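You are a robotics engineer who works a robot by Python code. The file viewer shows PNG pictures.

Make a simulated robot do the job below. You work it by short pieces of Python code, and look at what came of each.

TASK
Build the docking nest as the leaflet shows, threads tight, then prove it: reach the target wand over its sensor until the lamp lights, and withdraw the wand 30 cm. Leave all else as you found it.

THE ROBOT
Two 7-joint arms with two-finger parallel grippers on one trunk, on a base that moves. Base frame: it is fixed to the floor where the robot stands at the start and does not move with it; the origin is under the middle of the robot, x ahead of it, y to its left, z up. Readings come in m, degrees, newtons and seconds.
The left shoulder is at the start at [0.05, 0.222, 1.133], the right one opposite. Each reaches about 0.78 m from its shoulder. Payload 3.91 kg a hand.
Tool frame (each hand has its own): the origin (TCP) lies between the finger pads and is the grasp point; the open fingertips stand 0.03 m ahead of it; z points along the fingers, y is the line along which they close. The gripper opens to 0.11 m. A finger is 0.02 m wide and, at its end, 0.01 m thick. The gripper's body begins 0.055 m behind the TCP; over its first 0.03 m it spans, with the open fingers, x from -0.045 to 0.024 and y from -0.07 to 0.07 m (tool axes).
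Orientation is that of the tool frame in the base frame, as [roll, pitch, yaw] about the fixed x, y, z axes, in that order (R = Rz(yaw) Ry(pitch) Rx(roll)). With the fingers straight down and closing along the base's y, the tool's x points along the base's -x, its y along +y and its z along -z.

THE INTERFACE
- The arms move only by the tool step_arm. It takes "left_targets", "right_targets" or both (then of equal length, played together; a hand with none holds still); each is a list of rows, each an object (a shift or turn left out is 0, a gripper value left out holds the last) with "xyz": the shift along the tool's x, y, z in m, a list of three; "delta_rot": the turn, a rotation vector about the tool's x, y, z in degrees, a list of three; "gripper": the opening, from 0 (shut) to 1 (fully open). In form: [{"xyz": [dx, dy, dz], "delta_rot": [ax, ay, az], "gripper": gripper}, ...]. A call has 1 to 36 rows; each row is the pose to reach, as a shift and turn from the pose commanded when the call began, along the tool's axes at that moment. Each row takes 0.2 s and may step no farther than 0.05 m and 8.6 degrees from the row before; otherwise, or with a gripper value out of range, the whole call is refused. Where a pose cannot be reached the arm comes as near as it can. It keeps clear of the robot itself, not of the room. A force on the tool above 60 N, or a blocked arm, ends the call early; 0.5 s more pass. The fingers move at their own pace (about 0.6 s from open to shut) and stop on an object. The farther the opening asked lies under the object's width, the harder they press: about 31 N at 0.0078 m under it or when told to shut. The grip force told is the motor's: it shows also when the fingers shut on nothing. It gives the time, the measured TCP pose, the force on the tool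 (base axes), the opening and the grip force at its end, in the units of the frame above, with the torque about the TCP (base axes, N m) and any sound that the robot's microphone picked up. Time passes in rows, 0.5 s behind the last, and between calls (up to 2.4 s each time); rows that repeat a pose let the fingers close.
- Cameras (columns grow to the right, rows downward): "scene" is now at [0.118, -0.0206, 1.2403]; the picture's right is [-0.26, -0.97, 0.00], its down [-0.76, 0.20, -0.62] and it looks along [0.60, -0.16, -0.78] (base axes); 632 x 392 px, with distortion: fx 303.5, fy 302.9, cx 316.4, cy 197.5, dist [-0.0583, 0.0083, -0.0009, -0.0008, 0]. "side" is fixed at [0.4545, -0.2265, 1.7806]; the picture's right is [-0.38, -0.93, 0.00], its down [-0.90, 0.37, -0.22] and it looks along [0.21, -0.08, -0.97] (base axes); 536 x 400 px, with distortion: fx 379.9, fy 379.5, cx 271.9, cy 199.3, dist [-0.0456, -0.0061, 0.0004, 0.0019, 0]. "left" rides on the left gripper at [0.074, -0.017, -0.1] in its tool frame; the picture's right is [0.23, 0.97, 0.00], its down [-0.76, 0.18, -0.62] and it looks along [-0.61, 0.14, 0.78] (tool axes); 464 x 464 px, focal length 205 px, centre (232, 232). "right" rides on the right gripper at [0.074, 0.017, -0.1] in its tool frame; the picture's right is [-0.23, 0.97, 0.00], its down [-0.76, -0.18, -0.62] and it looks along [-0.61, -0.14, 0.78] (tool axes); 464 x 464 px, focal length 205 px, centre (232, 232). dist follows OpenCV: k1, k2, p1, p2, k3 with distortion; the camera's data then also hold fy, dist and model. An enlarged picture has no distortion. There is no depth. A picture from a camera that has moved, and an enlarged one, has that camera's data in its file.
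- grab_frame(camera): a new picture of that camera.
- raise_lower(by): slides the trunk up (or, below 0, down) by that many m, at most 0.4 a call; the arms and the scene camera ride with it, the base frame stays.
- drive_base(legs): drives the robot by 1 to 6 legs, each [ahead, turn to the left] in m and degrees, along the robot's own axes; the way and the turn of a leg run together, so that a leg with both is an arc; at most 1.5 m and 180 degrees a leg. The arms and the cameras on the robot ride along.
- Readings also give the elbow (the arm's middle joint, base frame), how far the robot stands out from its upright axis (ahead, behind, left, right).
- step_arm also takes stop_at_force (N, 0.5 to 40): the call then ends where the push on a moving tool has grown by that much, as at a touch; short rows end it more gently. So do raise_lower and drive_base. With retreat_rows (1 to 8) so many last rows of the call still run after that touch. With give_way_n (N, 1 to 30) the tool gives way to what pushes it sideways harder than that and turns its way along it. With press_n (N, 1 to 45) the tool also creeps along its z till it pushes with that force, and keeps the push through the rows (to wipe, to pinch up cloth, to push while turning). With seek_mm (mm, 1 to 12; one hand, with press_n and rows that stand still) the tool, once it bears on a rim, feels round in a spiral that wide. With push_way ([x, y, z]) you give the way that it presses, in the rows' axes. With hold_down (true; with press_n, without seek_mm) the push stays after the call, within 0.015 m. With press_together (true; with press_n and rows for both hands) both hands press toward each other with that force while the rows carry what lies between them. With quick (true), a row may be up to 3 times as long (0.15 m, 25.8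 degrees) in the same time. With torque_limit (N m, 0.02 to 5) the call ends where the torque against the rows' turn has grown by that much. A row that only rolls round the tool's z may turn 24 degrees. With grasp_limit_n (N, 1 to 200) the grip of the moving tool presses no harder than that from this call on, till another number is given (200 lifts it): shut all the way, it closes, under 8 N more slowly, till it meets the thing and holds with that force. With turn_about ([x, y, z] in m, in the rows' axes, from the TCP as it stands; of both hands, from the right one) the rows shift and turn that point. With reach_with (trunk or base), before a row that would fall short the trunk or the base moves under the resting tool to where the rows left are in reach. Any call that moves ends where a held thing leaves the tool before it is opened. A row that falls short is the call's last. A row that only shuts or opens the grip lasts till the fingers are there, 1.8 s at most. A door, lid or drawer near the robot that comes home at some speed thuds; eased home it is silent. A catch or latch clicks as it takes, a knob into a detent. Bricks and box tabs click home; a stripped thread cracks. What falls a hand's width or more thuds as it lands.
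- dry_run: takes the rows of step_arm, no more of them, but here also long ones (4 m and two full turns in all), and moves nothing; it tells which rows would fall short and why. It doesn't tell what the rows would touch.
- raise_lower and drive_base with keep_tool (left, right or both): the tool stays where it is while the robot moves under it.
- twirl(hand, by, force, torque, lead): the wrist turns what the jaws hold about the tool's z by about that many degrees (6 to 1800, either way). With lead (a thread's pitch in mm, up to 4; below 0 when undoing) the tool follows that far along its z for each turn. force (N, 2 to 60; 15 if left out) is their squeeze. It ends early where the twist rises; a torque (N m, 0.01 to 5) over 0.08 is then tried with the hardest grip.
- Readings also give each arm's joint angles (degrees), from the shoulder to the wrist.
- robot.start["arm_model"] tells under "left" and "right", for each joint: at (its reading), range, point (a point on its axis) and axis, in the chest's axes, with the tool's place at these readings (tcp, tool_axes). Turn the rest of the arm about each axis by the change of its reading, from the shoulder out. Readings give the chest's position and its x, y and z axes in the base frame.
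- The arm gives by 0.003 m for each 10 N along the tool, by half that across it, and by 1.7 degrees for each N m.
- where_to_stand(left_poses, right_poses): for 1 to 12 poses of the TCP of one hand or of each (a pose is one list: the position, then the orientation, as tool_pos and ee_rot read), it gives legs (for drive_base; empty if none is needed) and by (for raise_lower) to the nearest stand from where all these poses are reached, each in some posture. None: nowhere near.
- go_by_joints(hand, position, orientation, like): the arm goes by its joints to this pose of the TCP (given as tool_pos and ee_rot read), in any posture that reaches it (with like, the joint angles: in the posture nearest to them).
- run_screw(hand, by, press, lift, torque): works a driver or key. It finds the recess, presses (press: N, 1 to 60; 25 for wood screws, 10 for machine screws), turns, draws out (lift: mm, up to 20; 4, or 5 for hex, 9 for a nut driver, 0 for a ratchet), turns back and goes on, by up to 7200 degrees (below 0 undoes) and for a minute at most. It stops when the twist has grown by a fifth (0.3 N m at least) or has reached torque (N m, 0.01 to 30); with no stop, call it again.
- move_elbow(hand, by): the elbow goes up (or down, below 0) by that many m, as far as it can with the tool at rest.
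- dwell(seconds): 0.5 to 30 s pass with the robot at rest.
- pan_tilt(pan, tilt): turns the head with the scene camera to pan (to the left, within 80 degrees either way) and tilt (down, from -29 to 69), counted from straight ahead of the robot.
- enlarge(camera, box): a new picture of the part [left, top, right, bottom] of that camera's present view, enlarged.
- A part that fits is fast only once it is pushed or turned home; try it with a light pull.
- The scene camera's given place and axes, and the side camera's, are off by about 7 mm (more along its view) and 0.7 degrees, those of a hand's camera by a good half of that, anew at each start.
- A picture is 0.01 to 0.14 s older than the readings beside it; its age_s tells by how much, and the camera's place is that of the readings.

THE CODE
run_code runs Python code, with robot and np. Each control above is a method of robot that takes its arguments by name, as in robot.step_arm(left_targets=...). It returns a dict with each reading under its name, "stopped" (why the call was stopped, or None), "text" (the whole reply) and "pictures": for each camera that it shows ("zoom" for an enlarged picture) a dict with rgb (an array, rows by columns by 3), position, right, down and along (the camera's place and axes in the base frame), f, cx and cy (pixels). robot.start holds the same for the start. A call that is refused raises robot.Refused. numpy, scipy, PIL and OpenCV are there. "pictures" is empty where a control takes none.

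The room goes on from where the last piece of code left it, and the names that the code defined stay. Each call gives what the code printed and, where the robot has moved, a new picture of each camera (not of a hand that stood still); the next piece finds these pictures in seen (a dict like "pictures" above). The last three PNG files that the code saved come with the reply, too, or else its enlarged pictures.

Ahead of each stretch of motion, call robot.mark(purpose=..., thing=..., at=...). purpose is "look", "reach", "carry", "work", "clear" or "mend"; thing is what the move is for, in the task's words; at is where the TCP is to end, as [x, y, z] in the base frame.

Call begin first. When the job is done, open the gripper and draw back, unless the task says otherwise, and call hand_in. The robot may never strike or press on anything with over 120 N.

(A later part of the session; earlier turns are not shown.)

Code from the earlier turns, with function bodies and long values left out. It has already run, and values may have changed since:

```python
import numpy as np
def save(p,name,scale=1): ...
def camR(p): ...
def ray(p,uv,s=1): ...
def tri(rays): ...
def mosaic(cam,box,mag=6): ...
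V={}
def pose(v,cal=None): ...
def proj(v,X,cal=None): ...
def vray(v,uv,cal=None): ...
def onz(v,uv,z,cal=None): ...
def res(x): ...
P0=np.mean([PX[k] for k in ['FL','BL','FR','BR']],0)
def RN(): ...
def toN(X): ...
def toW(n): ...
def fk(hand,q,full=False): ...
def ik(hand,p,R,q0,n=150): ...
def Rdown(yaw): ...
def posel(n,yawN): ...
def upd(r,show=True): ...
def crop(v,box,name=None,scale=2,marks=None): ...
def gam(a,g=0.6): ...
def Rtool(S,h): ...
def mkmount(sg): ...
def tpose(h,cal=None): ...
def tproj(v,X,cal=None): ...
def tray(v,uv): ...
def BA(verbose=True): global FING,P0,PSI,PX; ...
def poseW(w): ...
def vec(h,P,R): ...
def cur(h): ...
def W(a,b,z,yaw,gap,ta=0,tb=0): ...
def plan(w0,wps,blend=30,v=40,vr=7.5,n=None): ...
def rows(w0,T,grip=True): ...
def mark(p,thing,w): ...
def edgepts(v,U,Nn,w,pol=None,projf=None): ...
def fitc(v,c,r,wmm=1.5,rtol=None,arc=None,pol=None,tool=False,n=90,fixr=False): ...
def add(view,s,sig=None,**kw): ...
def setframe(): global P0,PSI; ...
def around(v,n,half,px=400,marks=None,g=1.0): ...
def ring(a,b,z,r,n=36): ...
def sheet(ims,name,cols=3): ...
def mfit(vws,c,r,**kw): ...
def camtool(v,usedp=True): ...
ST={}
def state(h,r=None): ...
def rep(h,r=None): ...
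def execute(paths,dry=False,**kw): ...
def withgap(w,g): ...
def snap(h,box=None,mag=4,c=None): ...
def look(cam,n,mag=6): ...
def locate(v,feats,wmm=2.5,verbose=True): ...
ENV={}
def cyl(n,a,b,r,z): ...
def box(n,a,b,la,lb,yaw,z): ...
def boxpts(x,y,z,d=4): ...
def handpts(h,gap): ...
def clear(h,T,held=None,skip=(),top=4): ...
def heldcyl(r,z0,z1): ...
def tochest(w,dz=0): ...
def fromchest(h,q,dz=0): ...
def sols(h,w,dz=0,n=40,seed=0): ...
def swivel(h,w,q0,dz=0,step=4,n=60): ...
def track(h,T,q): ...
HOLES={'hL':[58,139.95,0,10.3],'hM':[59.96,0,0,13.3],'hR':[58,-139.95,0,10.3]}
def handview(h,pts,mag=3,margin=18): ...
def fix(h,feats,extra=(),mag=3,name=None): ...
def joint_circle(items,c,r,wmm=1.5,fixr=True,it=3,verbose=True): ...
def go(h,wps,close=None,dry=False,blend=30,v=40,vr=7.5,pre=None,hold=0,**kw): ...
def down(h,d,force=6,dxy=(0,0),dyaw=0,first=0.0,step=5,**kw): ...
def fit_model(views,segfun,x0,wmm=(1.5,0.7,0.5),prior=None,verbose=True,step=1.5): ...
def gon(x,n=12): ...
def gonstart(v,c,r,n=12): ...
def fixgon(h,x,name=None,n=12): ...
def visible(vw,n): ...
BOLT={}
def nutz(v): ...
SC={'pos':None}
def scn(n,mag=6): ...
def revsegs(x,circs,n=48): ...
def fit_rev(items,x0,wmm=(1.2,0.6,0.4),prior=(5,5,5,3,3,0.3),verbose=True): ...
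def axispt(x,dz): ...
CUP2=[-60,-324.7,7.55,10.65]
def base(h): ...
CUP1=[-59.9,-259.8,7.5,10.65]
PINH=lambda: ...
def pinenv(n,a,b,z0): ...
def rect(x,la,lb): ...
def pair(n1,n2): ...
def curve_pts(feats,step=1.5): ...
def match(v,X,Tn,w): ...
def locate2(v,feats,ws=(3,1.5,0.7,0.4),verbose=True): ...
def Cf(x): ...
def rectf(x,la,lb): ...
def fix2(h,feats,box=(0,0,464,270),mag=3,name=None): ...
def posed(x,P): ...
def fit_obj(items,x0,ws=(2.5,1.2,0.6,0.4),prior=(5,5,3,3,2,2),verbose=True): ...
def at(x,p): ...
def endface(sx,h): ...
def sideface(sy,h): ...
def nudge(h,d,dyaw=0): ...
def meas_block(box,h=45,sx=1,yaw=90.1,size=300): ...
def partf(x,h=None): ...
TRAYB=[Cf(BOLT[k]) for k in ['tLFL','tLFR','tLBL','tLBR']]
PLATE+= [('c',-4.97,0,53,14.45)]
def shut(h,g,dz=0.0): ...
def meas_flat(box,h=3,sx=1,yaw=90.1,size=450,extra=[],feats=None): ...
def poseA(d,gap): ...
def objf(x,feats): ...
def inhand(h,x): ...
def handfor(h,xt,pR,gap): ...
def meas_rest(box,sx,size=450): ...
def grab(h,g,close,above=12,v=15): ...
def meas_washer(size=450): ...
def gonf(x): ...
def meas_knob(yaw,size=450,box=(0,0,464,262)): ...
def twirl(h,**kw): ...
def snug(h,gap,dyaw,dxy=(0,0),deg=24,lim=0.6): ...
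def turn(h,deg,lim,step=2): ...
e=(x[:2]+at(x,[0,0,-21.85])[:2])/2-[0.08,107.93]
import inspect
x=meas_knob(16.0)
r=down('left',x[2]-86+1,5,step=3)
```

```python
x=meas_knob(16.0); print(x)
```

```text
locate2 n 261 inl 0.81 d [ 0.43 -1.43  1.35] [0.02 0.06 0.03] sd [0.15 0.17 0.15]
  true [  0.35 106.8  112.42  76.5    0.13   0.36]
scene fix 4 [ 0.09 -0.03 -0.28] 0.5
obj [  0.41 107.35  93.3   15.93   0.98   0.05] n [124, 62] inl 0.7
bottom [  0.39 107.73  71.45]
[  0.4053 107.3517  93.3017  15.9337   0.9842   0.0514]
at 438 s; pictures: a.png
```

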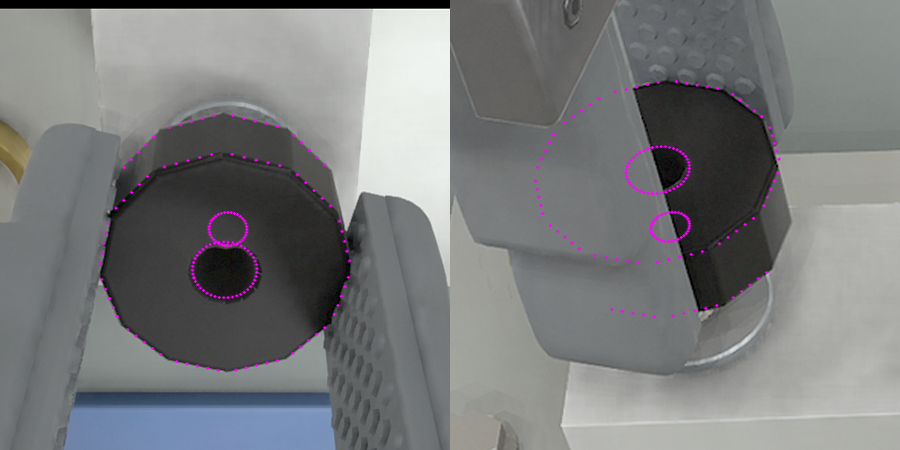

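```python
r=down('left',5,7,dxy=(-0.4,0.0),step=2.5); x=meas_knob(16.0); print(x)
```

```text
left t 438.8 [  0.22 107.52 109.95  76.51   0.2    0.38] read- [ 0.5 -0.6  0. ] F [-2.8  1.1  4.1] M [ 0.07  0.18 -0.02] gap 0.0316 30.9 q [95.8, 32.0, -93.1, 114.5, -85.2, 88.2, -21.3]
locate2 n 249 inl 0.81 d [ 0.19 -0.82  0.47] [-0.03 -0.04  0.01] sd [0.14 0.17 0.14]
  true [  0.48 106.67 110.41  76.52   0.18   0.33]
scene fix 4 [-0.   -0.15 -0.17] 1.8
obj [  0.5  107.36  90.99  16.11   1.29  -0.  ] n [119, 61] inl 0.77
bottom [  0.5  107.85  69.14]
[  0.5024 107.3644  90.9857  16.1144   1.2859  -0.0015]
at 439 s; pictures: scene, side, a.png
```

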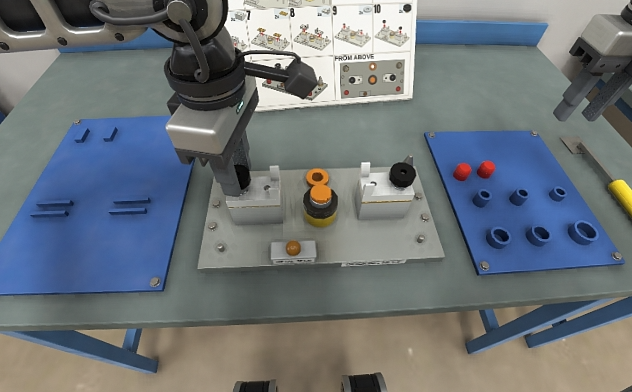

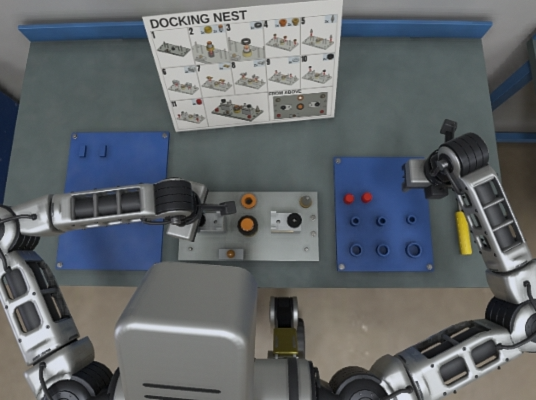

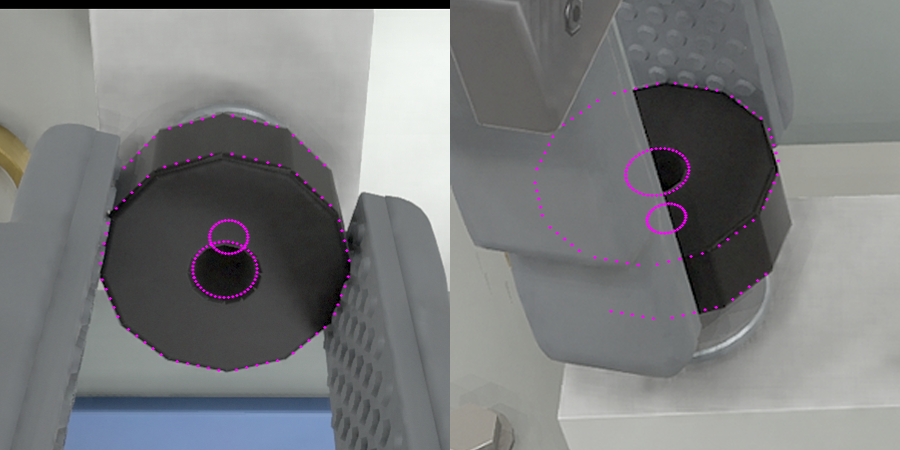

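```python
mark('work','knob',np.array([0.1,107.5,105.3]))
r=twirl('left',by=1800,force=15,torque=0.6,lead=1.25); print(r['text'][-500:])
```

```text
left t 497.5 [  0.64 106.54 105.06 -54.05   0.29  -0.02] read- [-0.8  1.4  0.1] F [0.2 0.3 0.3] M [-0.03 -0.    0.  ] gap 0.0504 0.1 q [81.8, 31.4, -78.3, 115.0, -93.3, 99.8, -151.5]
   >> None {'left_mean force': [0.03, 0.03, -0.34], 'right_mean force': [0.08, 0.08, 0.05], 'fingers rolled': 1030.0, 'strokes': 7}
right_moment: [-0.03, 0.0, 0.02]
right_finger_gap: 0.037
right_gripper_force: 0.1
right_joint angles: [87.1, 70.1, -75.8, 94.8, -90.0, 101.5, 24.8]
right_elbow: [0.2393, -0.5784, 1.1472]
trunk travel left (down, up): [-0.39, 0.093]
robot x, y, heading: [0.2731, -0.0499, -22.9]
stands out: [0.535, 0.293, 0.423, 0.557]
chest position: [0.2741, -0.0554, 1.1474]
chest axes: [[0.9219, -0.3875, 0.0], [0.3875, 0.9219, 0.0], [0.0, 0.0, 1.0]]
head pan, tilt: [-3.9, 54.1]
fingers rolled: 1030.0
strokes: 7
at 498 s; pictures: scene, left, side
```

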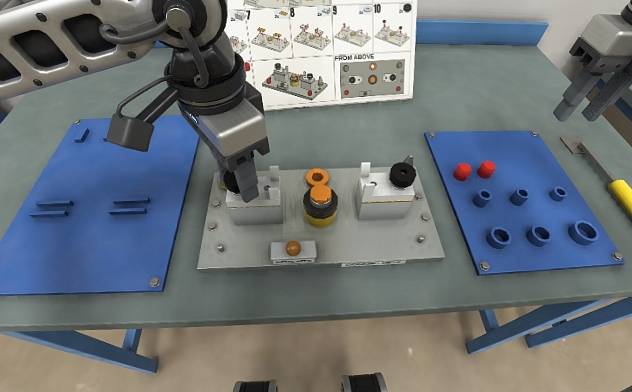

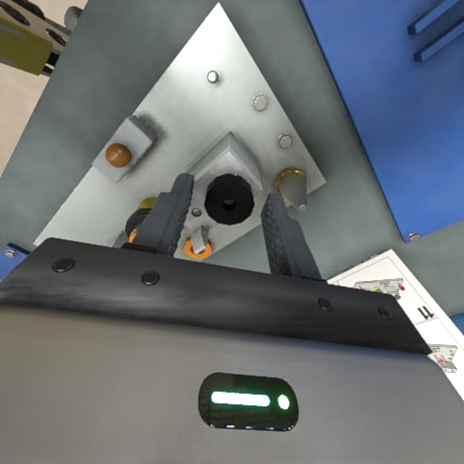

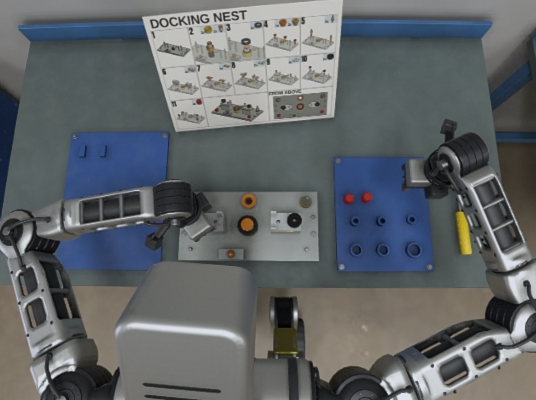

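```python
BOFF=np.array([-0.4,1.2,-18.0]); x=meas_knob(6.0); print(x)
```

```text
locate2 n 522 inl 0.95 d [-0.9   1.57  0.9 ] [-0.08 -0.01  0.08] sd [0.1  0.14 0.14]
  true [ -0.12 108.06 106.06 -53.97   0.22  -0.07]
scene fix 4 [-0.01 -0.08 -0.14] 1.5
obj [ -0.19 108.1   87.57   5.72  -0.06   0.51] n [126, 57] inl 0.71
bottom [ -0.39 108.08  65.72]
[ -0.1901 108.1021  87.5668   5.7161  -0.0589   0.5133]
at 498 s; pictures: a.png
```

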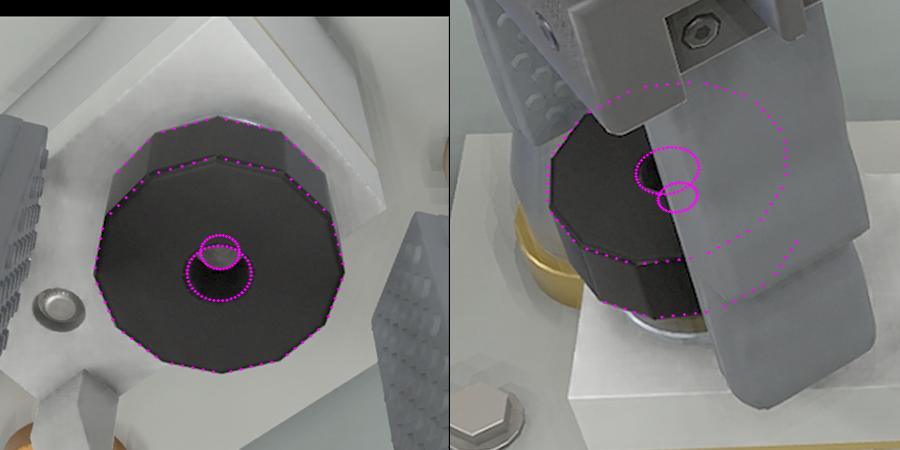

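```python
r=twirl('left',by=900,force=15,torque=0.6,lead=1.25); print(r['text'][-500:])
```

```text
left t 543.4 [  1.64 108.43 104.49   2.31   0.12   0.43] read- [-0.9  1.   0.2] F [ 0.1 -0.3 -0.1] M [ 0.02  0.01 -0.01] gap 0.0501 0.2 q [79.5, 30.9, -76.0, 114.6, -94.4, 101.8, -95.5]
   >> it turns too hard, or the strokes slip, at about 0.44 N m {'left_mean force': [0.22, 0.15, -0.11], 'right_mean force': [0.2, -0.03, 0.12], 'fingers rolled': 466.0, 'strokes': 5}
pper_force: 0.1
right_joint angles: [87.1, 70.1, -75.8, 94.8, -90.0, 101.5, 24.8]
right_elbow: [0.2393, -0.5784, 1.1472]
trunk travel left (down, up): [-0.39, 0.093]
robot x, y, heading: [0.2731, -0.0499, -22.9]
stands out: [0.535, 0.293, 0.421, 0.557]
chest position: [0.2741, -0.0554, 1.1474]
chest axes: [[0.9219, -0.3875, 0.0], [0.3875, 0.9219, 0.0], [0.0, 0.0, 1.0]]
head pan, tilt: [-3.9, 54.1]
fingers rolled: 466.0
strokes: 5
stopped: it turns too hard, or the strokes slip, at about 0.44 N m
at 543 s; pictures: scene, left, side
```

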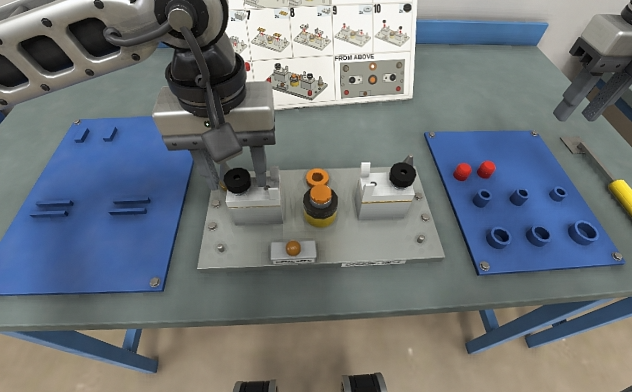

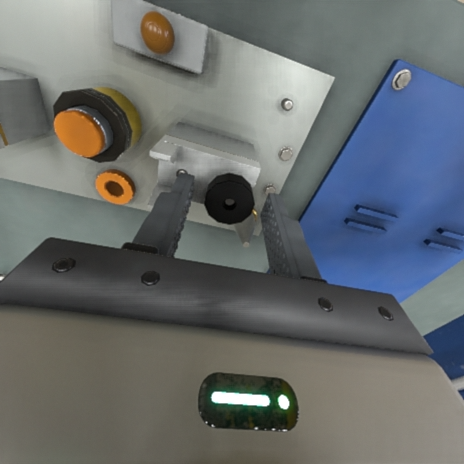

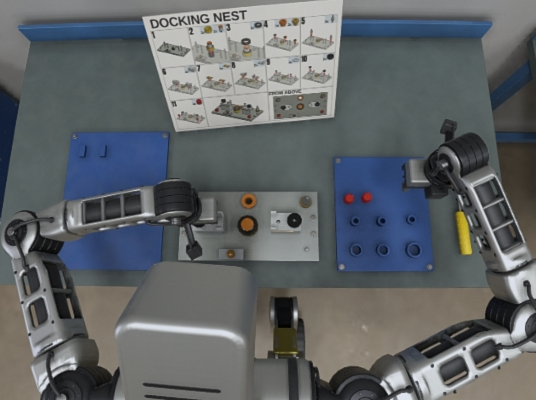

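```python
BOFF=np.array([-0.8,-0.8,-18.6]); 
for y in (0.,12.):
    x=meas_knob(y); print(x)
print(ST['left'])
```

```text
locate2 n 436 inl 0.89 d [-1.21 -0.18  0.37] [ 0.03  0.   -0.03] sd [0.16 0.17 0.07]
  true [  0.42 108.26 104.84   2.28   0.15   0.44]
scene fix 4 [-0.01 -0.08 -0.14] 1.5
obj [ -0.07 108.14  85.89   1.74   0.39   0.55] n [126, 120] inl 0.67
bottom [ -0.28 108.29  64.04]
[ -0.0688 108.1414  85.8916   1.7432   0.3882   0.5547]
locate2 n 431 inl 0.9 d [-1.22 -0.19  0.37] [ 0.03 -0.   -0.03] sd [0.16 0.17 0.07]
  true [  0.41 108.25 104.85   2.28   0.15   0.44]
obj [ -0.01 108.13  85.89   6.01   0.14   0.34] n [120, 111] inl 0.68
bottom [ -0.14 108.19  64.04]
[ -0.0083 108.1338  85.8886   6.0061   0.1379   0.3423]
[  0.4105 108.2523 104.8486   2.2761   0.1497   0.4416  50.1   ]
at 543 s; pictures: a.png
```

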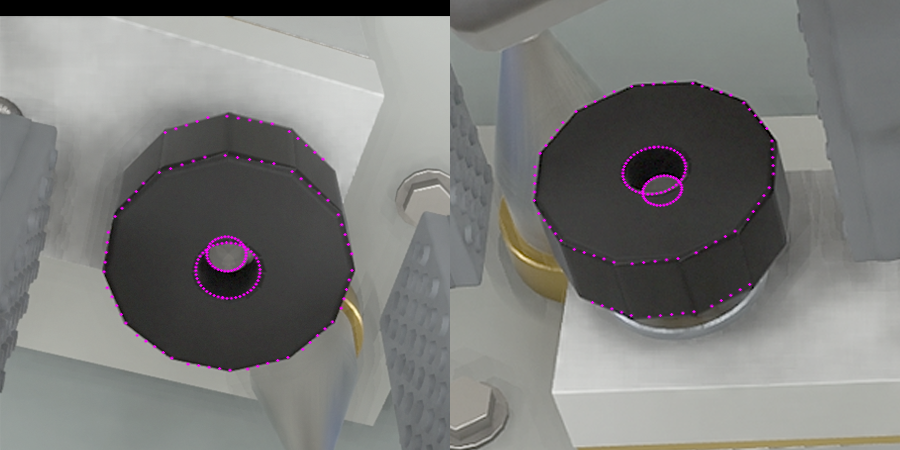

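```python
snug('left',33,0.3,dxy=(-0.3,-0.1),deg=40,lim=0.6)
```

```text
left t 544.1 [  0.76 107.89 104.62   2.73   0.15   0.49] read- [-0.1  1.5 -0.1] F [-0.4 -0.1 -0.3] M [ 0.1   0.01 -0.01] gap 0.0323 30.7 q [80.4, 31.2, -77.5, 114.7, -94.1, 100.5, -95.0]
left t 547.4 [  0.34 106.81 104.63  -9.64   0.14   0.28] read- [ 0.4  2.6 -0.3] F [0.1 0.8 0.3] M [-0.04  0.02 -0.11] gap 0.0323 30.6 q [80.6, 31.3, -77.7, 115.0, -94.0, 100.3, -107.2]
   >> stopped in row 8 (left hand): the torque grew by the amount asked; the commanded pose is now the measured one {'stopped in row 8 (left hand)': 'the torque grew by the amount asked; the commanded pose is now the measured one'}
at 547 s; pictures: scene, left, side
```

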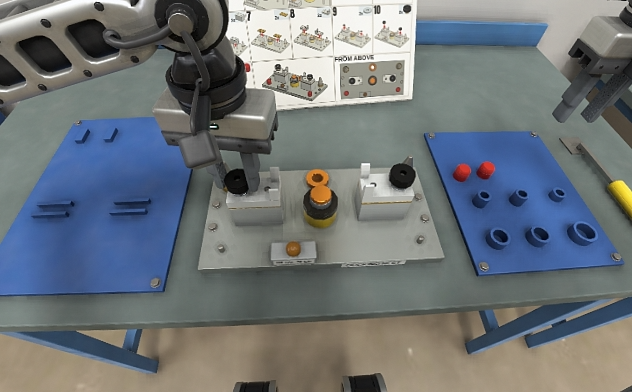

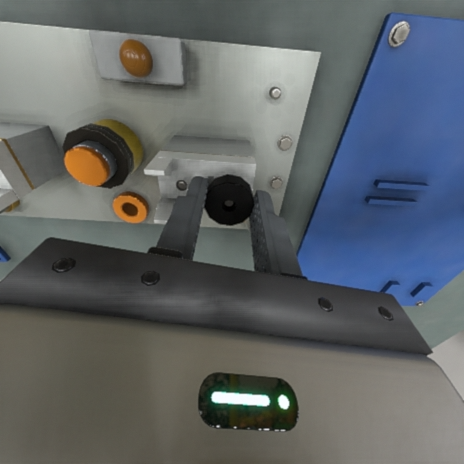

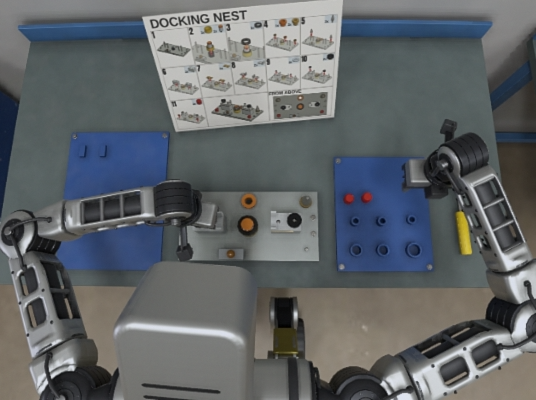

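```python
r=robot.enlarge(camera='side',box=[165,85,275,135])
from PIL import Image
Image.fromarray(np.asarray(r['pictures']['zoom']['rgb'])).save('a.png')
r=robot.enlarge(camera='side',box=[255,80,345,130])
Image.fromarray(np.asarray(r['pictures']['zoom']['rgb'])).save('b.png')
r=robot.enlarge(camera='scene',box=[400,140,510,260])
Image.fromarray(np.asarray(r['pictures']['zoom']['rgb'])).save('c.png')
```

```text
at 547 s; pictures: a.png, b.png, c.png
```

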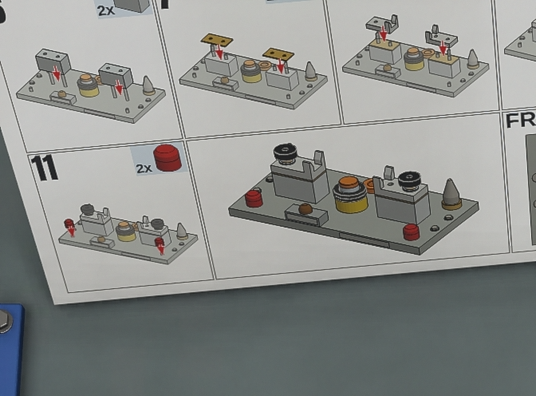

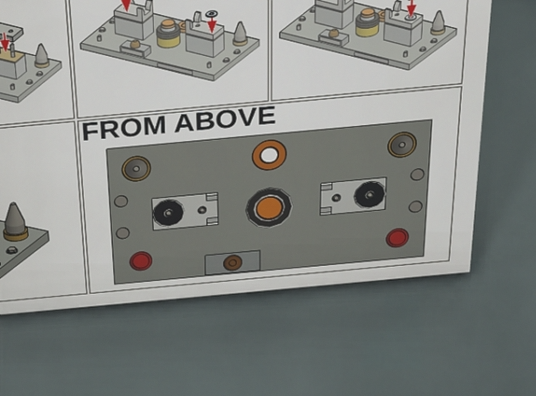

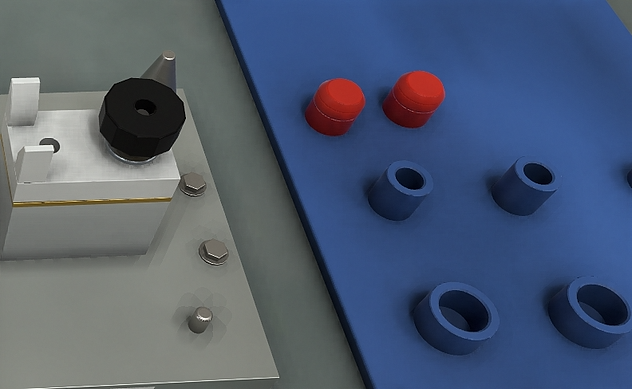

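```python
state('right')
for n in ['PLATE','TRAYB','CUP1','CUP2','HOLES']:
    print(n, type(globals()[n]), len(globals()[n]))
print(HOLES); print(CUP1,CUP2); print({k:ENV[k] for k in ENV if k.startswith(('cap','peg','cup','ped'))})
vr=mosaic('right',[0,0,464,270],3); save(vr,'b.png')
vs=scn([66,-268,5]); V['sc']=vs
vh=look('right',[66,-268,5],4)
sheet([around(vs,[66,-268,5],45,500),around(vh,[66,-268,5],45,500)],'a.png',2)
```

```text
PLATE <class 'list'> 16
TRAYB <class 'list'> 4
CUP1 <class 'list'> 4
CUP2 <class 'list'> 4
HOLES <class 'dict'> 3
{'hL': [58, 139.95, 0, 10.3], 'hM': [59.96, 0, 0, 13.3], 'hR': [58, -139.95, 0, 10.3]}
[-59.9, -259.8, 7.5, 10.65] [-60, -324.7, 7.55, 10.65]
{'pegL': ('c', -58, 140, 4, 13), 'pegR': ('c', -58, -140, 4, 13), 'cup1': ('c', -60, -259.7, 14.5, 8), 'cup2': ('c', -60, -324.6, 14.5, 8), 'cap1': ('c', 65, -245.7, 12, 14), 'cap2': ('c', 68.6, -290, 12, 14), 'ped2': ('b', 194, 384, 16.0, 7.0, 0, 1), 'ped1': ('b', 194, 444, 16.0, 7.0, 0, 1)}
scene fix 4 [ 0.07 -0.04 -0.25] 0.5
at 547 s; pictures: b.png, a.png
```

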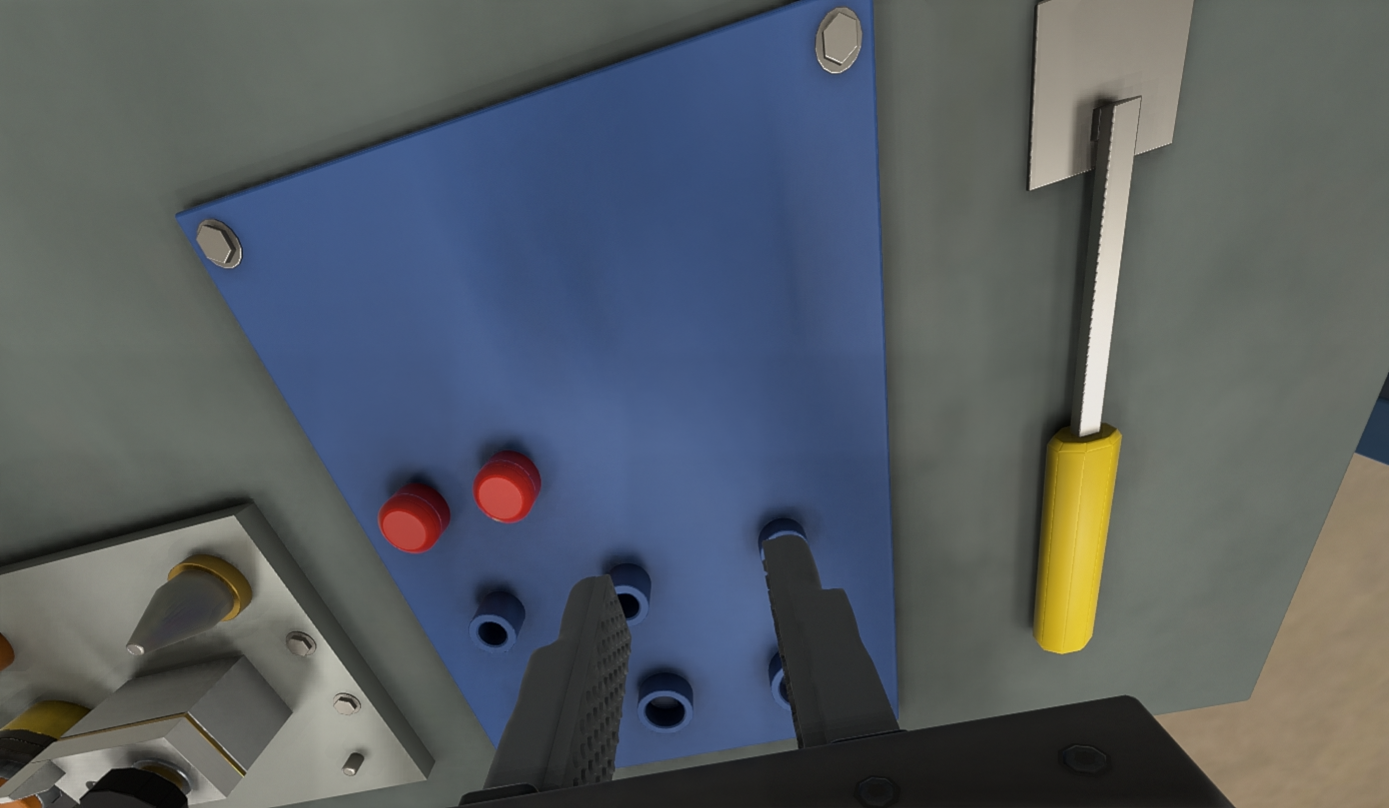

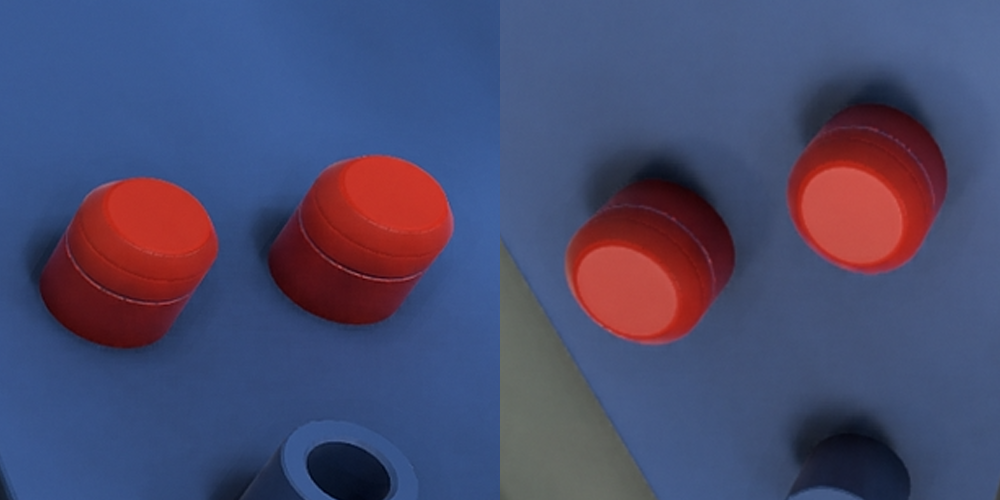

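```python
print(TRAYB); print(BOLT); print(PLATE[:16])
v=fix2('right',list(PLATE)+list(TRAYB)+[Cf(CUP2),Cf(CUP1)],(0,0,464,270),mag=3,name='right8')
vh=look('right',[66,-268,5],6); vh['dpose']=v['dpose']; V['capR']=vh; V['capS']=vs
for c0 in ([65,-245.7,14],[68.6,-290,14]):
    x=joint_circle([(vh,None),(vs,None)],c0,8.0,wmm=2.0,fixr=False)
    ca=np.degrees(np.arctan2(*(toN(pose(vs)[0])-c0)[1::-1])); ha=np.degrees(np.arctan2(*(toN(pose(vh)[0])-c0)[1::-1]))
    xb=joint_circle([(vh,[(ha-70,ha+70)]),(vs,[(ca-70,ca+70)])],[x[0],x[1],-8],11,wmm=1.5,fixr=False)
    xm=joint_circle([(vh,[(ha-70,ha+70)]),(vs,[(ca-70,ca+70)])],[x[0],x[1],5],11,wmm=1.5,fixr=False)
    mk=np.vstack([ring(*x),ring(*xb),ring(*xm)])
sheet([around(vs,c0,22,500,mk,0.7),around(vh,c0,22,500,mk,0.7)],'a.png',2)
```

```text
[('c', -99.0, 469.0, -6.7, 6.92), ('c', -99.0, 226.0, -6.7, 6.92), ('c', 239.0, 469.0, -6.7, 6.92), ('c', 239.0, 226.0, -6.7, 6.92)]
{'tRBL': array([ 169.  , -226.  ,   -6.7 ,    6.92]), 'tRBR': array([ 169.  , -439.  ,   -6.7 ,    6.92]), 'tRFL': array([ -99.  , -226.  ,   -6.7 ,    6.92]), 'tRFR': array([ -99.  , -439.  ,   -6.7 ,    6.92]), 'tLBL': array([239.  , 469.  ,  -6.7 ,   6.92]), 'tLBR': array([239.  , 226.  ,  -6.7 ,   6.92]), 'tLFL': array([-99.  , 469.  ,  -6.7 ,   6.92]), 'tLFR': array([-99.  , 226.  ,  -6.7 ,   6.92]), 'pbLB': array([ 20.  , 158.  ,   1.5 ,   6.92]), 'pbLF': array([-20.  , 158.  ,   1.5 ,   6.92]), 'pbRB': array([  20.  , -158.  ,    1.5 ,    6.92]), 'pbRF': array([ -20.  , -158.  ,    1.5 ,    6.92])}
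[('s', array([ 85.075, 169.925,   0.   ]), array([-84.775, 169.925,   0.   ])), ('s', array([-84.775, 169.925,   0.   ]), array([ -84.775, -169.925,    0.   ])), ('s', array([ -84.775, -169.925,    0.   ]), array([  85.075, -169.925,    0.   ])), ('s', array([  85.075, -169.925,    0.   ]), array([ 85.075, 169.925,   0.   ])), ('c', 20.0, 158.0, 1.5, 6.92), ('c', -20.0, 158.0, 1.5, 6.92), ('c', 20.0, -158.0, 1.5, 6.92), ('c', -20.0, -158.0, 1.5, 6.92), ('c', 58.0, 139.95, 10.05, 14.85), ('c', 58.0, -139.95, 10.0, 14.85), ('c', 59.95, 0.1, 10.0, 17.8), ('c', -99.0, -226.0, -6.7, 6.92), ('c', 169.0, -226.0, -6.7, 6.92), ('c', -99.0, 226.0, -6.7, 6.92), ('c', 239.0, 226.0, -6.7, 6.92), ('c', -4.97, 0, 53, 14.45)]
locate2 n 432 inl 0.96 d [0.05 0.3  1.76] [ 0.02  0.03 -0.02] sd [0.36 0.2  0.21]
  true [  66.86 -369.98  148.81 -180.14   -0.04   -0.06]
[  66.03 -246.35   13.94    8.44] rms 0.18 [1.0, 0.51]
[  66.45 -246.82   -7.68   11.86] rms 0.058 [1.0, 1.0]
[  66.32 -246.8     4.91   11.54] rms 0.067 [1.0, 1.0]
[  69.54 -291.02   13.89    8.49] rms 0.132 [1.0, 0.54]
[  69.92 -291.38   -7.64   11.88] rms 0.04 [1.0, 1.0]
[  69.84 -291.4     4.83   11.51] rms 0.054 [1.0, 1.0]
at 547 s; pictures: a.png
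```

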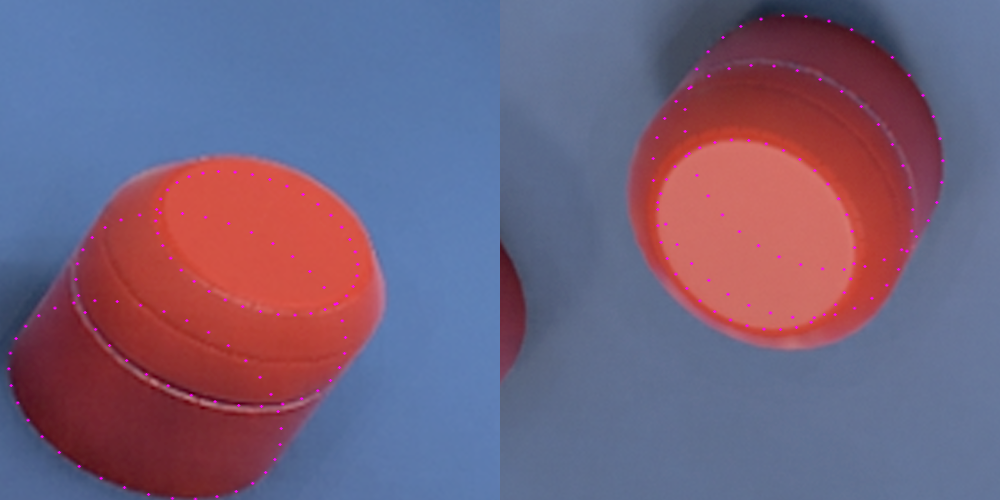

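```python
cyl('knobL',0,108,17,86); cyl('cap1',66.4,-246.8,12,14); cyl('cap2',69.9,-291.4,12,14)
y=ST['left'][3]
wps=[W(0.3,108,160,y,44),W(10,340,175,y,44)]
T=plan(withgap(base('left'),44),wps,blend=25); clear('left',T,skip=('knobL','studL'))
mark('clear','knob',wps[-1]); r=go('left',wps,pre=44,blend=25)
```

```text
clear: [(('finger', 'hornL'), 7.9), (('finger', 'stackL'), 22.4), (('finger', 'dowL'), 23.5), (('finger', 'pinLt'), 48.0)]
left t 550.2 [  6.37 338.78 176.45  -9.4    0.22   0.35] read- [ 1.5  2.2 -0.4] F [-1.2 -0.1 -0.8] M [ 0.02 -0.    0.01] gap 0.0442 0.1 q [84.7, 70.3, -68.2, 115.0, -84.3, 106.2, -144.3]
at 550 s; pictures: scene, left, side
```

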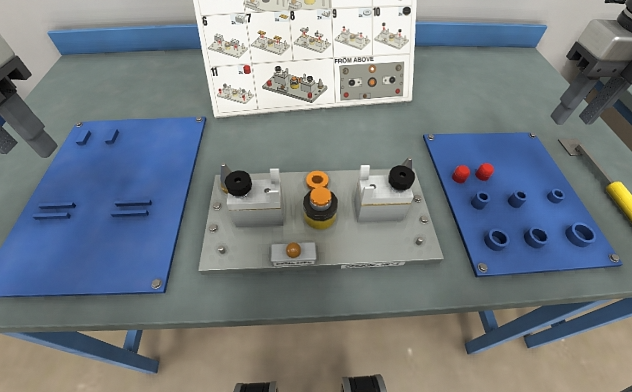

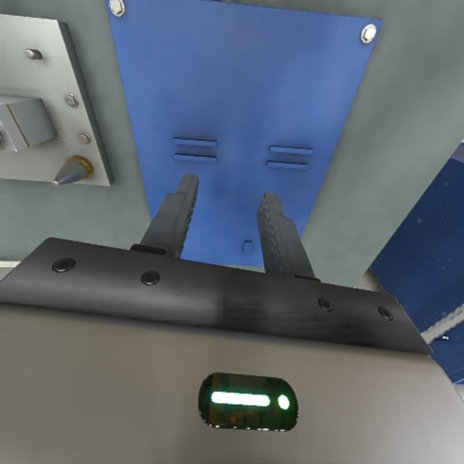

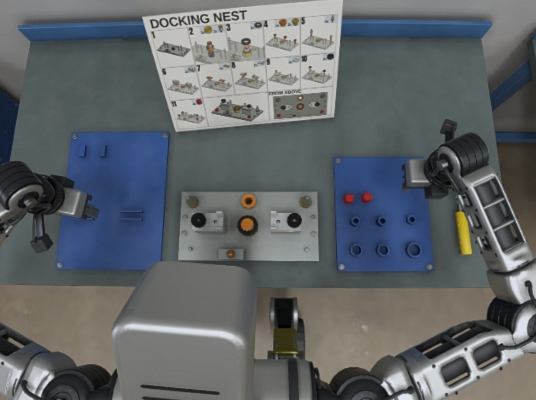

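```python
vL=scn([-58,140,10]); vR=scn([-58,-140,10])
v=fix2('left',list(PLATE)+list(TRAYB),(0,0,464,270),mag=3,name='left8'); hl=look('left',[-58,140,10],6); hl['dpose']=v['dpose']
state('right'); v=fix2('right',list(PLATE)+[Cf(BOLT['tRBR']),Cf(CUP2),Cf(CUP1)],(0,0,464,270),mag=3,name='right8'); hr=look('right',[-58,-140,10],6); hr['dpose']=v['dpose']
ims=[]
for sb,vs_,vh_ in ((140,vL,hl),(-140,vR,hr)):
    mk=np.vstack([ring(-58,sb,0,4,16),ring(-58,sb,12,4,16)])
    ims+=[around(vs_,[-58,sb,6],14,400,mk,0.9),around(vh_,[-58,sb,6],14,400,mk,0.9)]
sheet(ims,'a.png',2)
V['wandR']=mosaic('right',[320,0,420,240],6); V['wandR']['dpose']=v['dpose']; save(V['wandR'],'b.png')
V['wandS']=mosaic('scene',[540,120,632,240],6); V['wandS']['dpose']=SC['d']; save(V['wandS'],'c.png')
V['side9']=mosaic('side',[400,130,500,290],4)
```

```text
scene fix 4 [-0.05 -0.07 -0.05] 1.4
locate2 n 455 inl 0.91 d [ 1.17  1.51 -0.11] [ 0.   -0.09  0.07] sd [0.23 0.22 0.08]
  true [  7.67 340.44 176.45  -9.34   0.25   0.27]
locate2 n 505 inl 0.95 d [0.11 0.48 2.01] [-0.02  0.05  0.  ] sd [0.2  0.2  0.14]
  true [  66.98 -370.05  148.96 -180.12   -0.06   -0.05]
at 550 s; pictures: a.png, b.png, c.png
```

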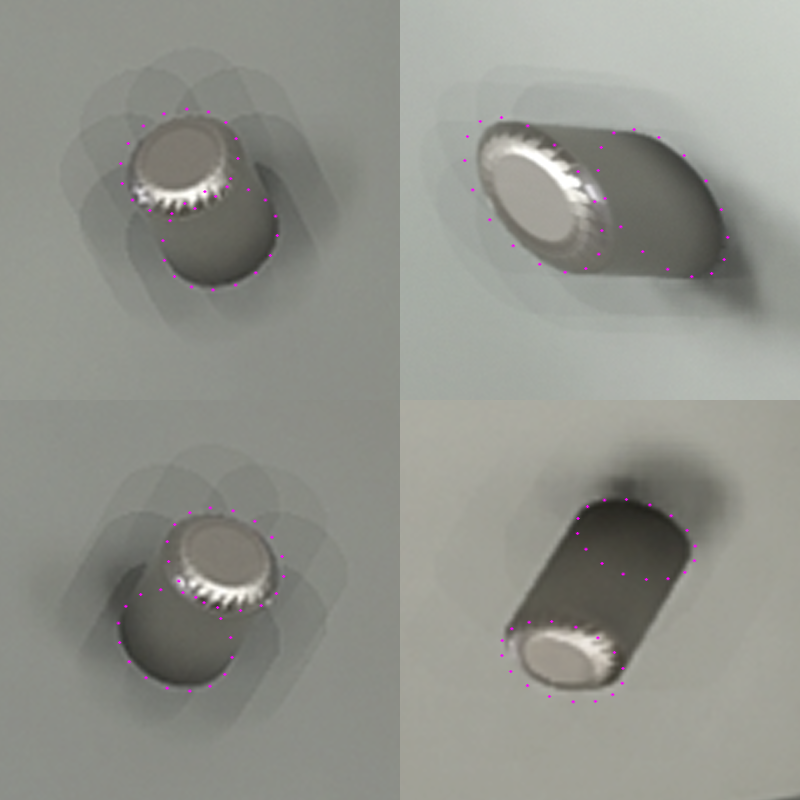

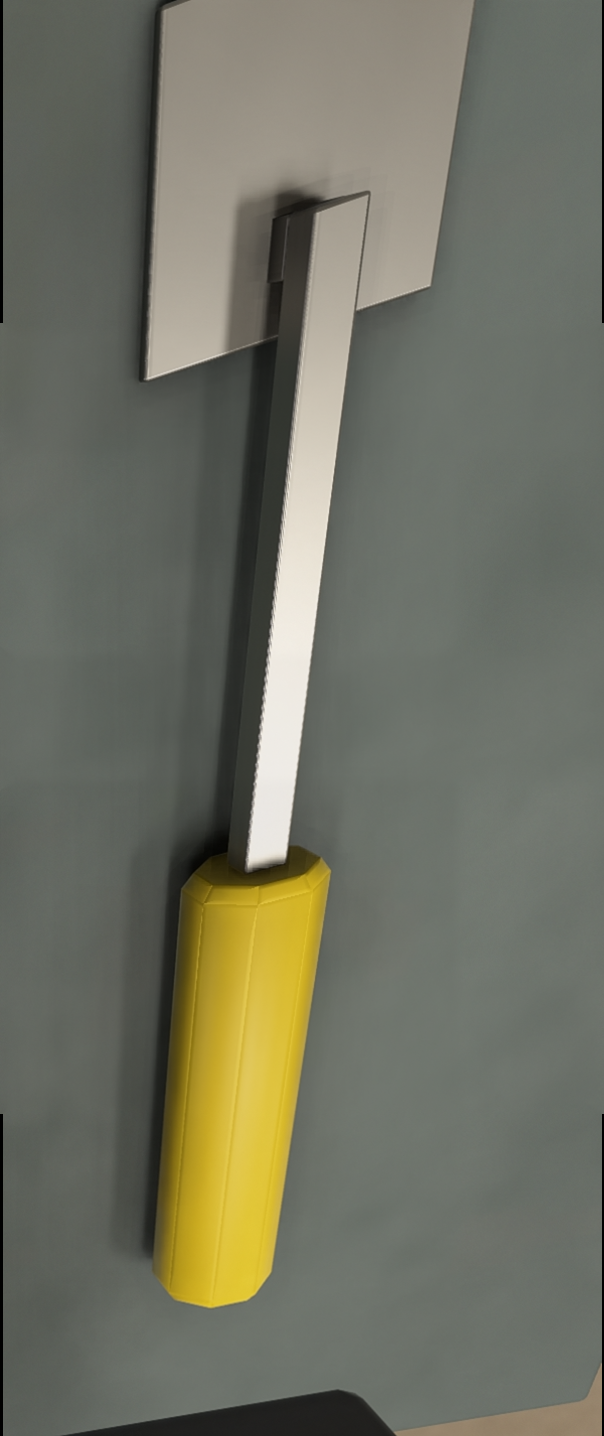

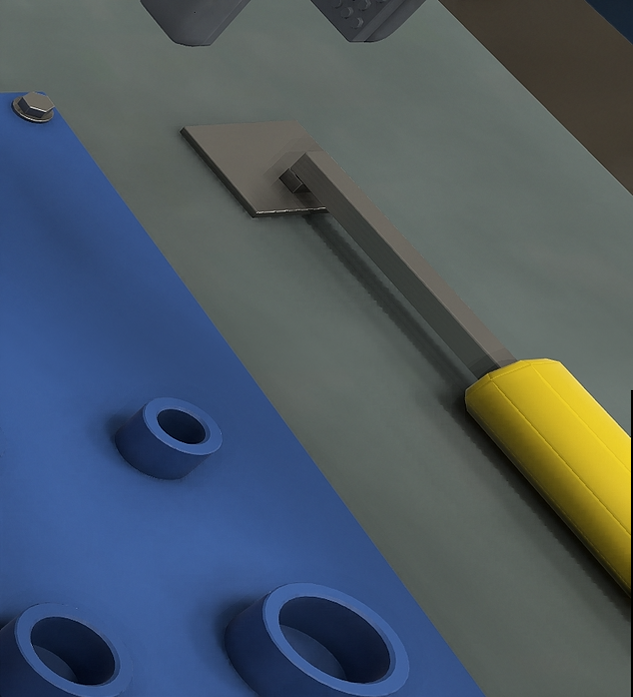

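```python
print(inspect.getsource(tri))
R_,S_=V['wandR'],V['wandS']
def t2(a,b):
    o=tri([(R_,a),(S_,b)]); return o
for nm,a,b in [('NL',(146,379),(257,213)),('NR',(431,286),(326,209)),('FL',(162,5),(184,127)),('shaftTL',(315,211),(306,152)),('shaftHL',(247,870),(500,364)),('shaftHR',(288,862),(519,361))]:
    try: print(nm,t2(a,b))
    except Exception as e: print(e)
print(toN(onz(S_,np.array([[297,121.]]),P0[2]-0.014)))
for z in (-4,):
    print(toN(onz(R_,np.array([[181,890],[330,870],[153,1270],[273,1268],[212,1306.]]),P0[2]+z/1000)))
```

```text
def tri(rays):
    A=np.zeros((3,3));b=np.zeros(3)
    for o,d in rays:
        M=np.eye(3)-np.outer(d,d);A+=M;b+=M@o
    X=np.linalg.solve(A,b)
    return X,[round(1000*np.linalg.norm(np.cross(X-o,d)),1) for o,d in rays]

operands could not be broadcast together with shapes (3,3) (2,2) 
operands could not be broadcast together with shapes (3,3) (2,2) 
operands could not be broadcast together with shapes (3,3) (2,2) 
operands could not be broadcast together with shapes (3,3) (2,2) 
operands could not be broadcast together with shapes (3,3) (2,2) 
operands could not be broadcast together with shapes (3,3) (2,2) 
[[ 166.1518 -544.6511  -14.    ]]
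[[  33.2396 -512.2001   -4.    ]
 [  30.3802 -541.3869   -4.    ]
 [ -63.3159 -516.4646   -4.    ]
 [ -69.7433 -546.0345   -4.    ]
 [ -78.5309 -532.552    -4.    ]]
at 550 s; pictures: none, as the robot has not moved
```

```python
def t2(a,b):
    X,e=tri([vray(R_,np.array(a,float)),vray(S_,np.array(b,float))]); return toN(X).round(1),e
WP={}
for nm,a,b in [('NL',(146,379),(257,213)),('NR',(431,286),(326,209)),('FL',(162,5),(184,127)),('shaftTL',(315,211),(306,152)),('shaftHL',(247,870),(500,364)),('shaftHR',(288,862),(519,361))]:
    WP[nm]=t2(a,b); print(nm,WP[nm])
```

```text
NL (array([ 119.6, -500.7,  -13.4]), [np.float64(0.0), np.float64(0.0)])
NR (array([ 124.5, -542.3,  -18.6]), [np.float64(6.2), np.float64(6.2)])
FL (array([ 164.1, -498.8,  -13.4]), [np.float64(0.1), np.float64(0.1)])
shaftTL (array([ 135.5, -518.1,    0.3]), [np.float64(0.0), np.float64(0.0)])
shaftHL (array([  37.1, -521.3,    1.9]), [np.float64(0.5), np.float64(0.5)])
shaftHR (array([  37.5, -528.1,    2.6]), [np.float64(1.0), np.float64(1.0)])
at 550 s; pictures: none, as the robot has not moved
```

```python
for i,(a,b,z) in enumerate([(10,-259.8,13),(10,-324.7,13),(10,-389.6,8)]): pass
c2=np.array([69.9,-291.4]); g=W(*c2,26,-180,33)
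clear('right',np.array([g+[0,0,30,0,0,0,0],g]),skip=('cap2',))
CAPH=heldcyl(12,12,34)
wps=[W(*c2,80,-180,33),W(-66,-190,100,-180,14),W(-64,110,95,-180,14),W(-58,140,54,-180,14)]
T=plan(g,wps); clear('right',T,held=CAPH,skip=('cap2','trayR'),top=6); clear('right',W(-58,140,34,-180,34),skip=('pegL',),top=6); clear('right',W(-58,-140,34,-180,34),skip=('pegR',),top=6)
go('right',[W(*c2,80,-180,33),g]+wps+[W(-58,140,34,-180,14)],dry=True)
mark('reach','red cap',g); r=go('right',[W(69.9,-296,95,-180,33),W(*c2,52,-180,33)],blend=30)
RT=[Cf(CUP1),Cf(CUP2),Cf(BOLT['tRBL']),Cf(BOLT['tRBR']),Cf(BOLT['tRFL']),Cf(BOLT['tRFR']),('c',66.4,-246.8,14,8.45),('c',69.9,-291.4,14,8.45)]
v=fix2('right',RT+list(PLATE),(0,0,464,270))
```

```text
clear: [(('finger', 'trayR'), 4.0), (('finger', 'cap1'), 4.0), (('finger', 'table'), 12.0), (('finger', 'pin1H'), 37.1)]
clear: [(('finger', 'cap1'), 5.2), (('held', 'pegL'), 7.3), (('finger', 'pegL'), 11.4), (('held', 'table'), 18.4), (('held', 'cap1'), 19.9), (('held', 'plate'), 20.0)]
clear: [(('finger', 'plate'), 4.0), (('body', 'hornL'), 14.1), (('body', 'knobL'), 17.3), (('finger', 'table'), 20.0), (('finger', 'pbFL'), 21.0), (('finger', 'stackL'), 26.0)]
clear: [(('finger', 'plate'), 4.0), (('body', 'hornR'), 14.1), (('body', 'knobR'), 17.3), (('finger', 'table'), 20.0), (('finger', 'pbFR'), 21.0), (('finger', 'stackR'), 26.0)]
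20 rows every row is in reach
right t 551.9 [  67.96 -291.1    50.06 -180.14    0.02   -0.06] read- [2.2 0.9 0.6] F [-1.2 -0.3  0.2] M [ 0.01 -0.03 -0.03] gap 0.0342 0.1 q [75.4, 63.2, -80.4, 101.7, -97.0, 88.0, 38.5]
locate2 n 442 inl 0.93 d [1.29 0.5  0.03] [0.16 0.02 0.04] sd [0.19 0.1  0.1 ]
  true [  69.07 -290.39   50.24 -180.11    0.16    0.03]
at 552 s; pictures: scene, right, side, 1641_zoom.png, 1642_zoom.png, 1643_zoom.png
```

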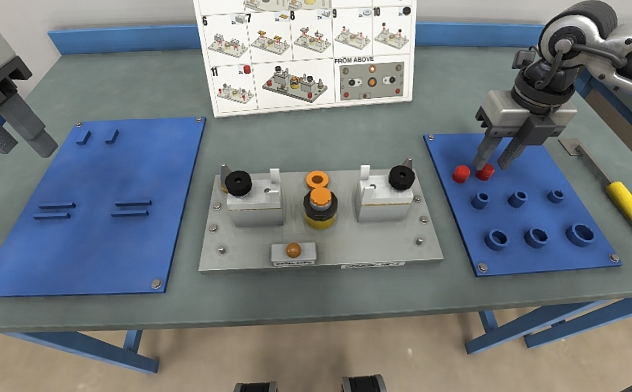

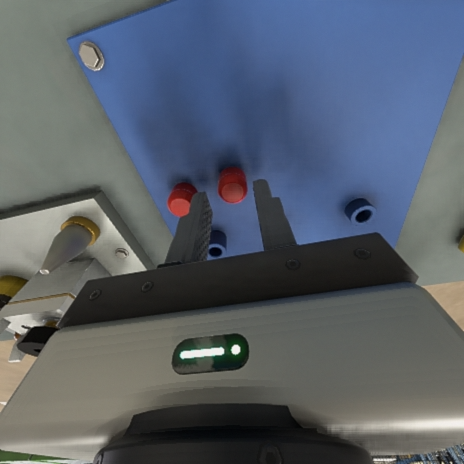

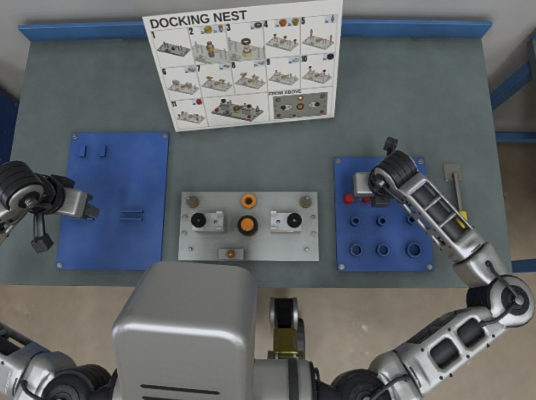

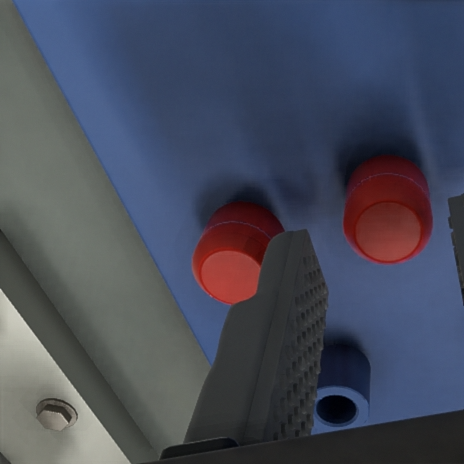

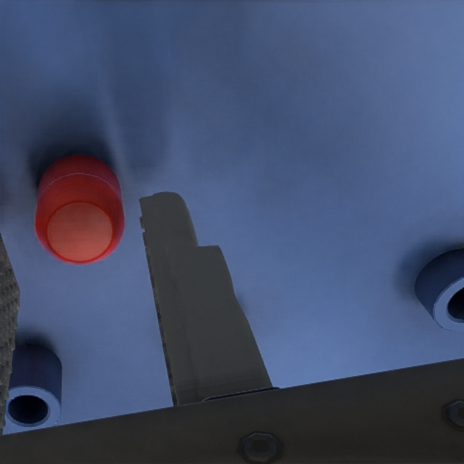

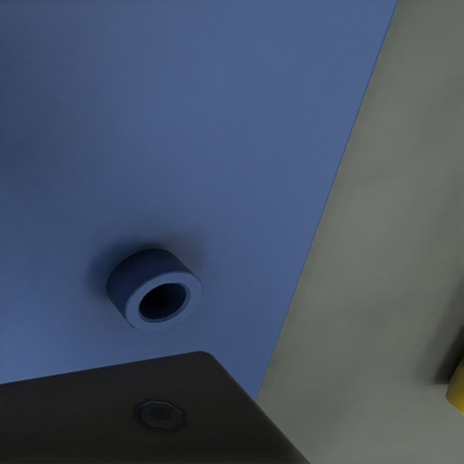

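```python
r=grab('right',g,12,above=14)
v=fix2('right',RT[:-1]+list(PLATE),(0,0,464,270))
vh=snap('right',mag=5,c=[0,0,24]); vh['dpose']=v['dpose']; vs=scn([69.9,-291.4,5])
def capc(cam,c0):
    a=np.degrees(np.arctan2(*(toN(pose(cam)[0])-c0)[1::-1])); return a
def meas_cap(vh,vs,c0,size=450,extra=None):
    ha=capc(vh,c0); ca=capc(vs,c0)
    x,mks=fit_rev([(vh,[(0,8.45,(0,360)),(-9.1,11.52,(ha-45,ha+45)),(-21.7,11.87,(ha-45,ha+45))]),(vs,[(0,8.45,(ca-45,ca+45)),(-9.1,11.52,(ca-45,ca+45)),(-21.7,11.87,(ca-45,ca+45))])],c0,wmm=(1.6,0.8,0.4),prior=(3,3,2,1.5,1.5,0.05))
    print('bottom',axispt(x,-22).round(2))
    sheet([around(v_,np.array(c0)-[0,0,16],28,size,m if extra is None else np.vstack([m,extra]),0.7) for v_,m in zip([vh,vs],mks)],'a.png',2); return x
x=meas_cap(vh,vs,[69.9,-291.4,14]); COFF=x[:3]-ST['right'][:3]; print(COFF)
```

```text
right t 553.4 [  69.67 -290.85   26.81 -180.2     0.01   -0.02] read- [ 1.  -2.4  0.9] F [ 0.4 -0.1  0.6] M [ 0.02 -0.02  0.04] gap 0.0228 30.7 q [72.9, 62.6, -81.4, 100.3, -98.8, 84.9, 37.9]
   >> None {'left_mean force': [-0.03, -0.07, 0.34], 'right_mean force': [-0.14, 0.06, -0.05]}
locate2 n 294 inl 0.9 d [ 0.5  -1.22 -0.49] [ 0.12 -0.    0.09] sd [0.19 0.11 0.15]
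  true [  70.05 -291.97   26.42 -180.11    0.12    0.03]
scene fix 4 [-0.04 -0.06 -0.07] 1.4
rev [  69.84 -291.93   14.58    0.05    0.1     0.55] n 187 inl 0.82
bottom [  69.8  -291.91   -7.42]
[ -0.2044   0.0384 -11.8381]
at 553 s; pictures: scene, right, side, a.png
```

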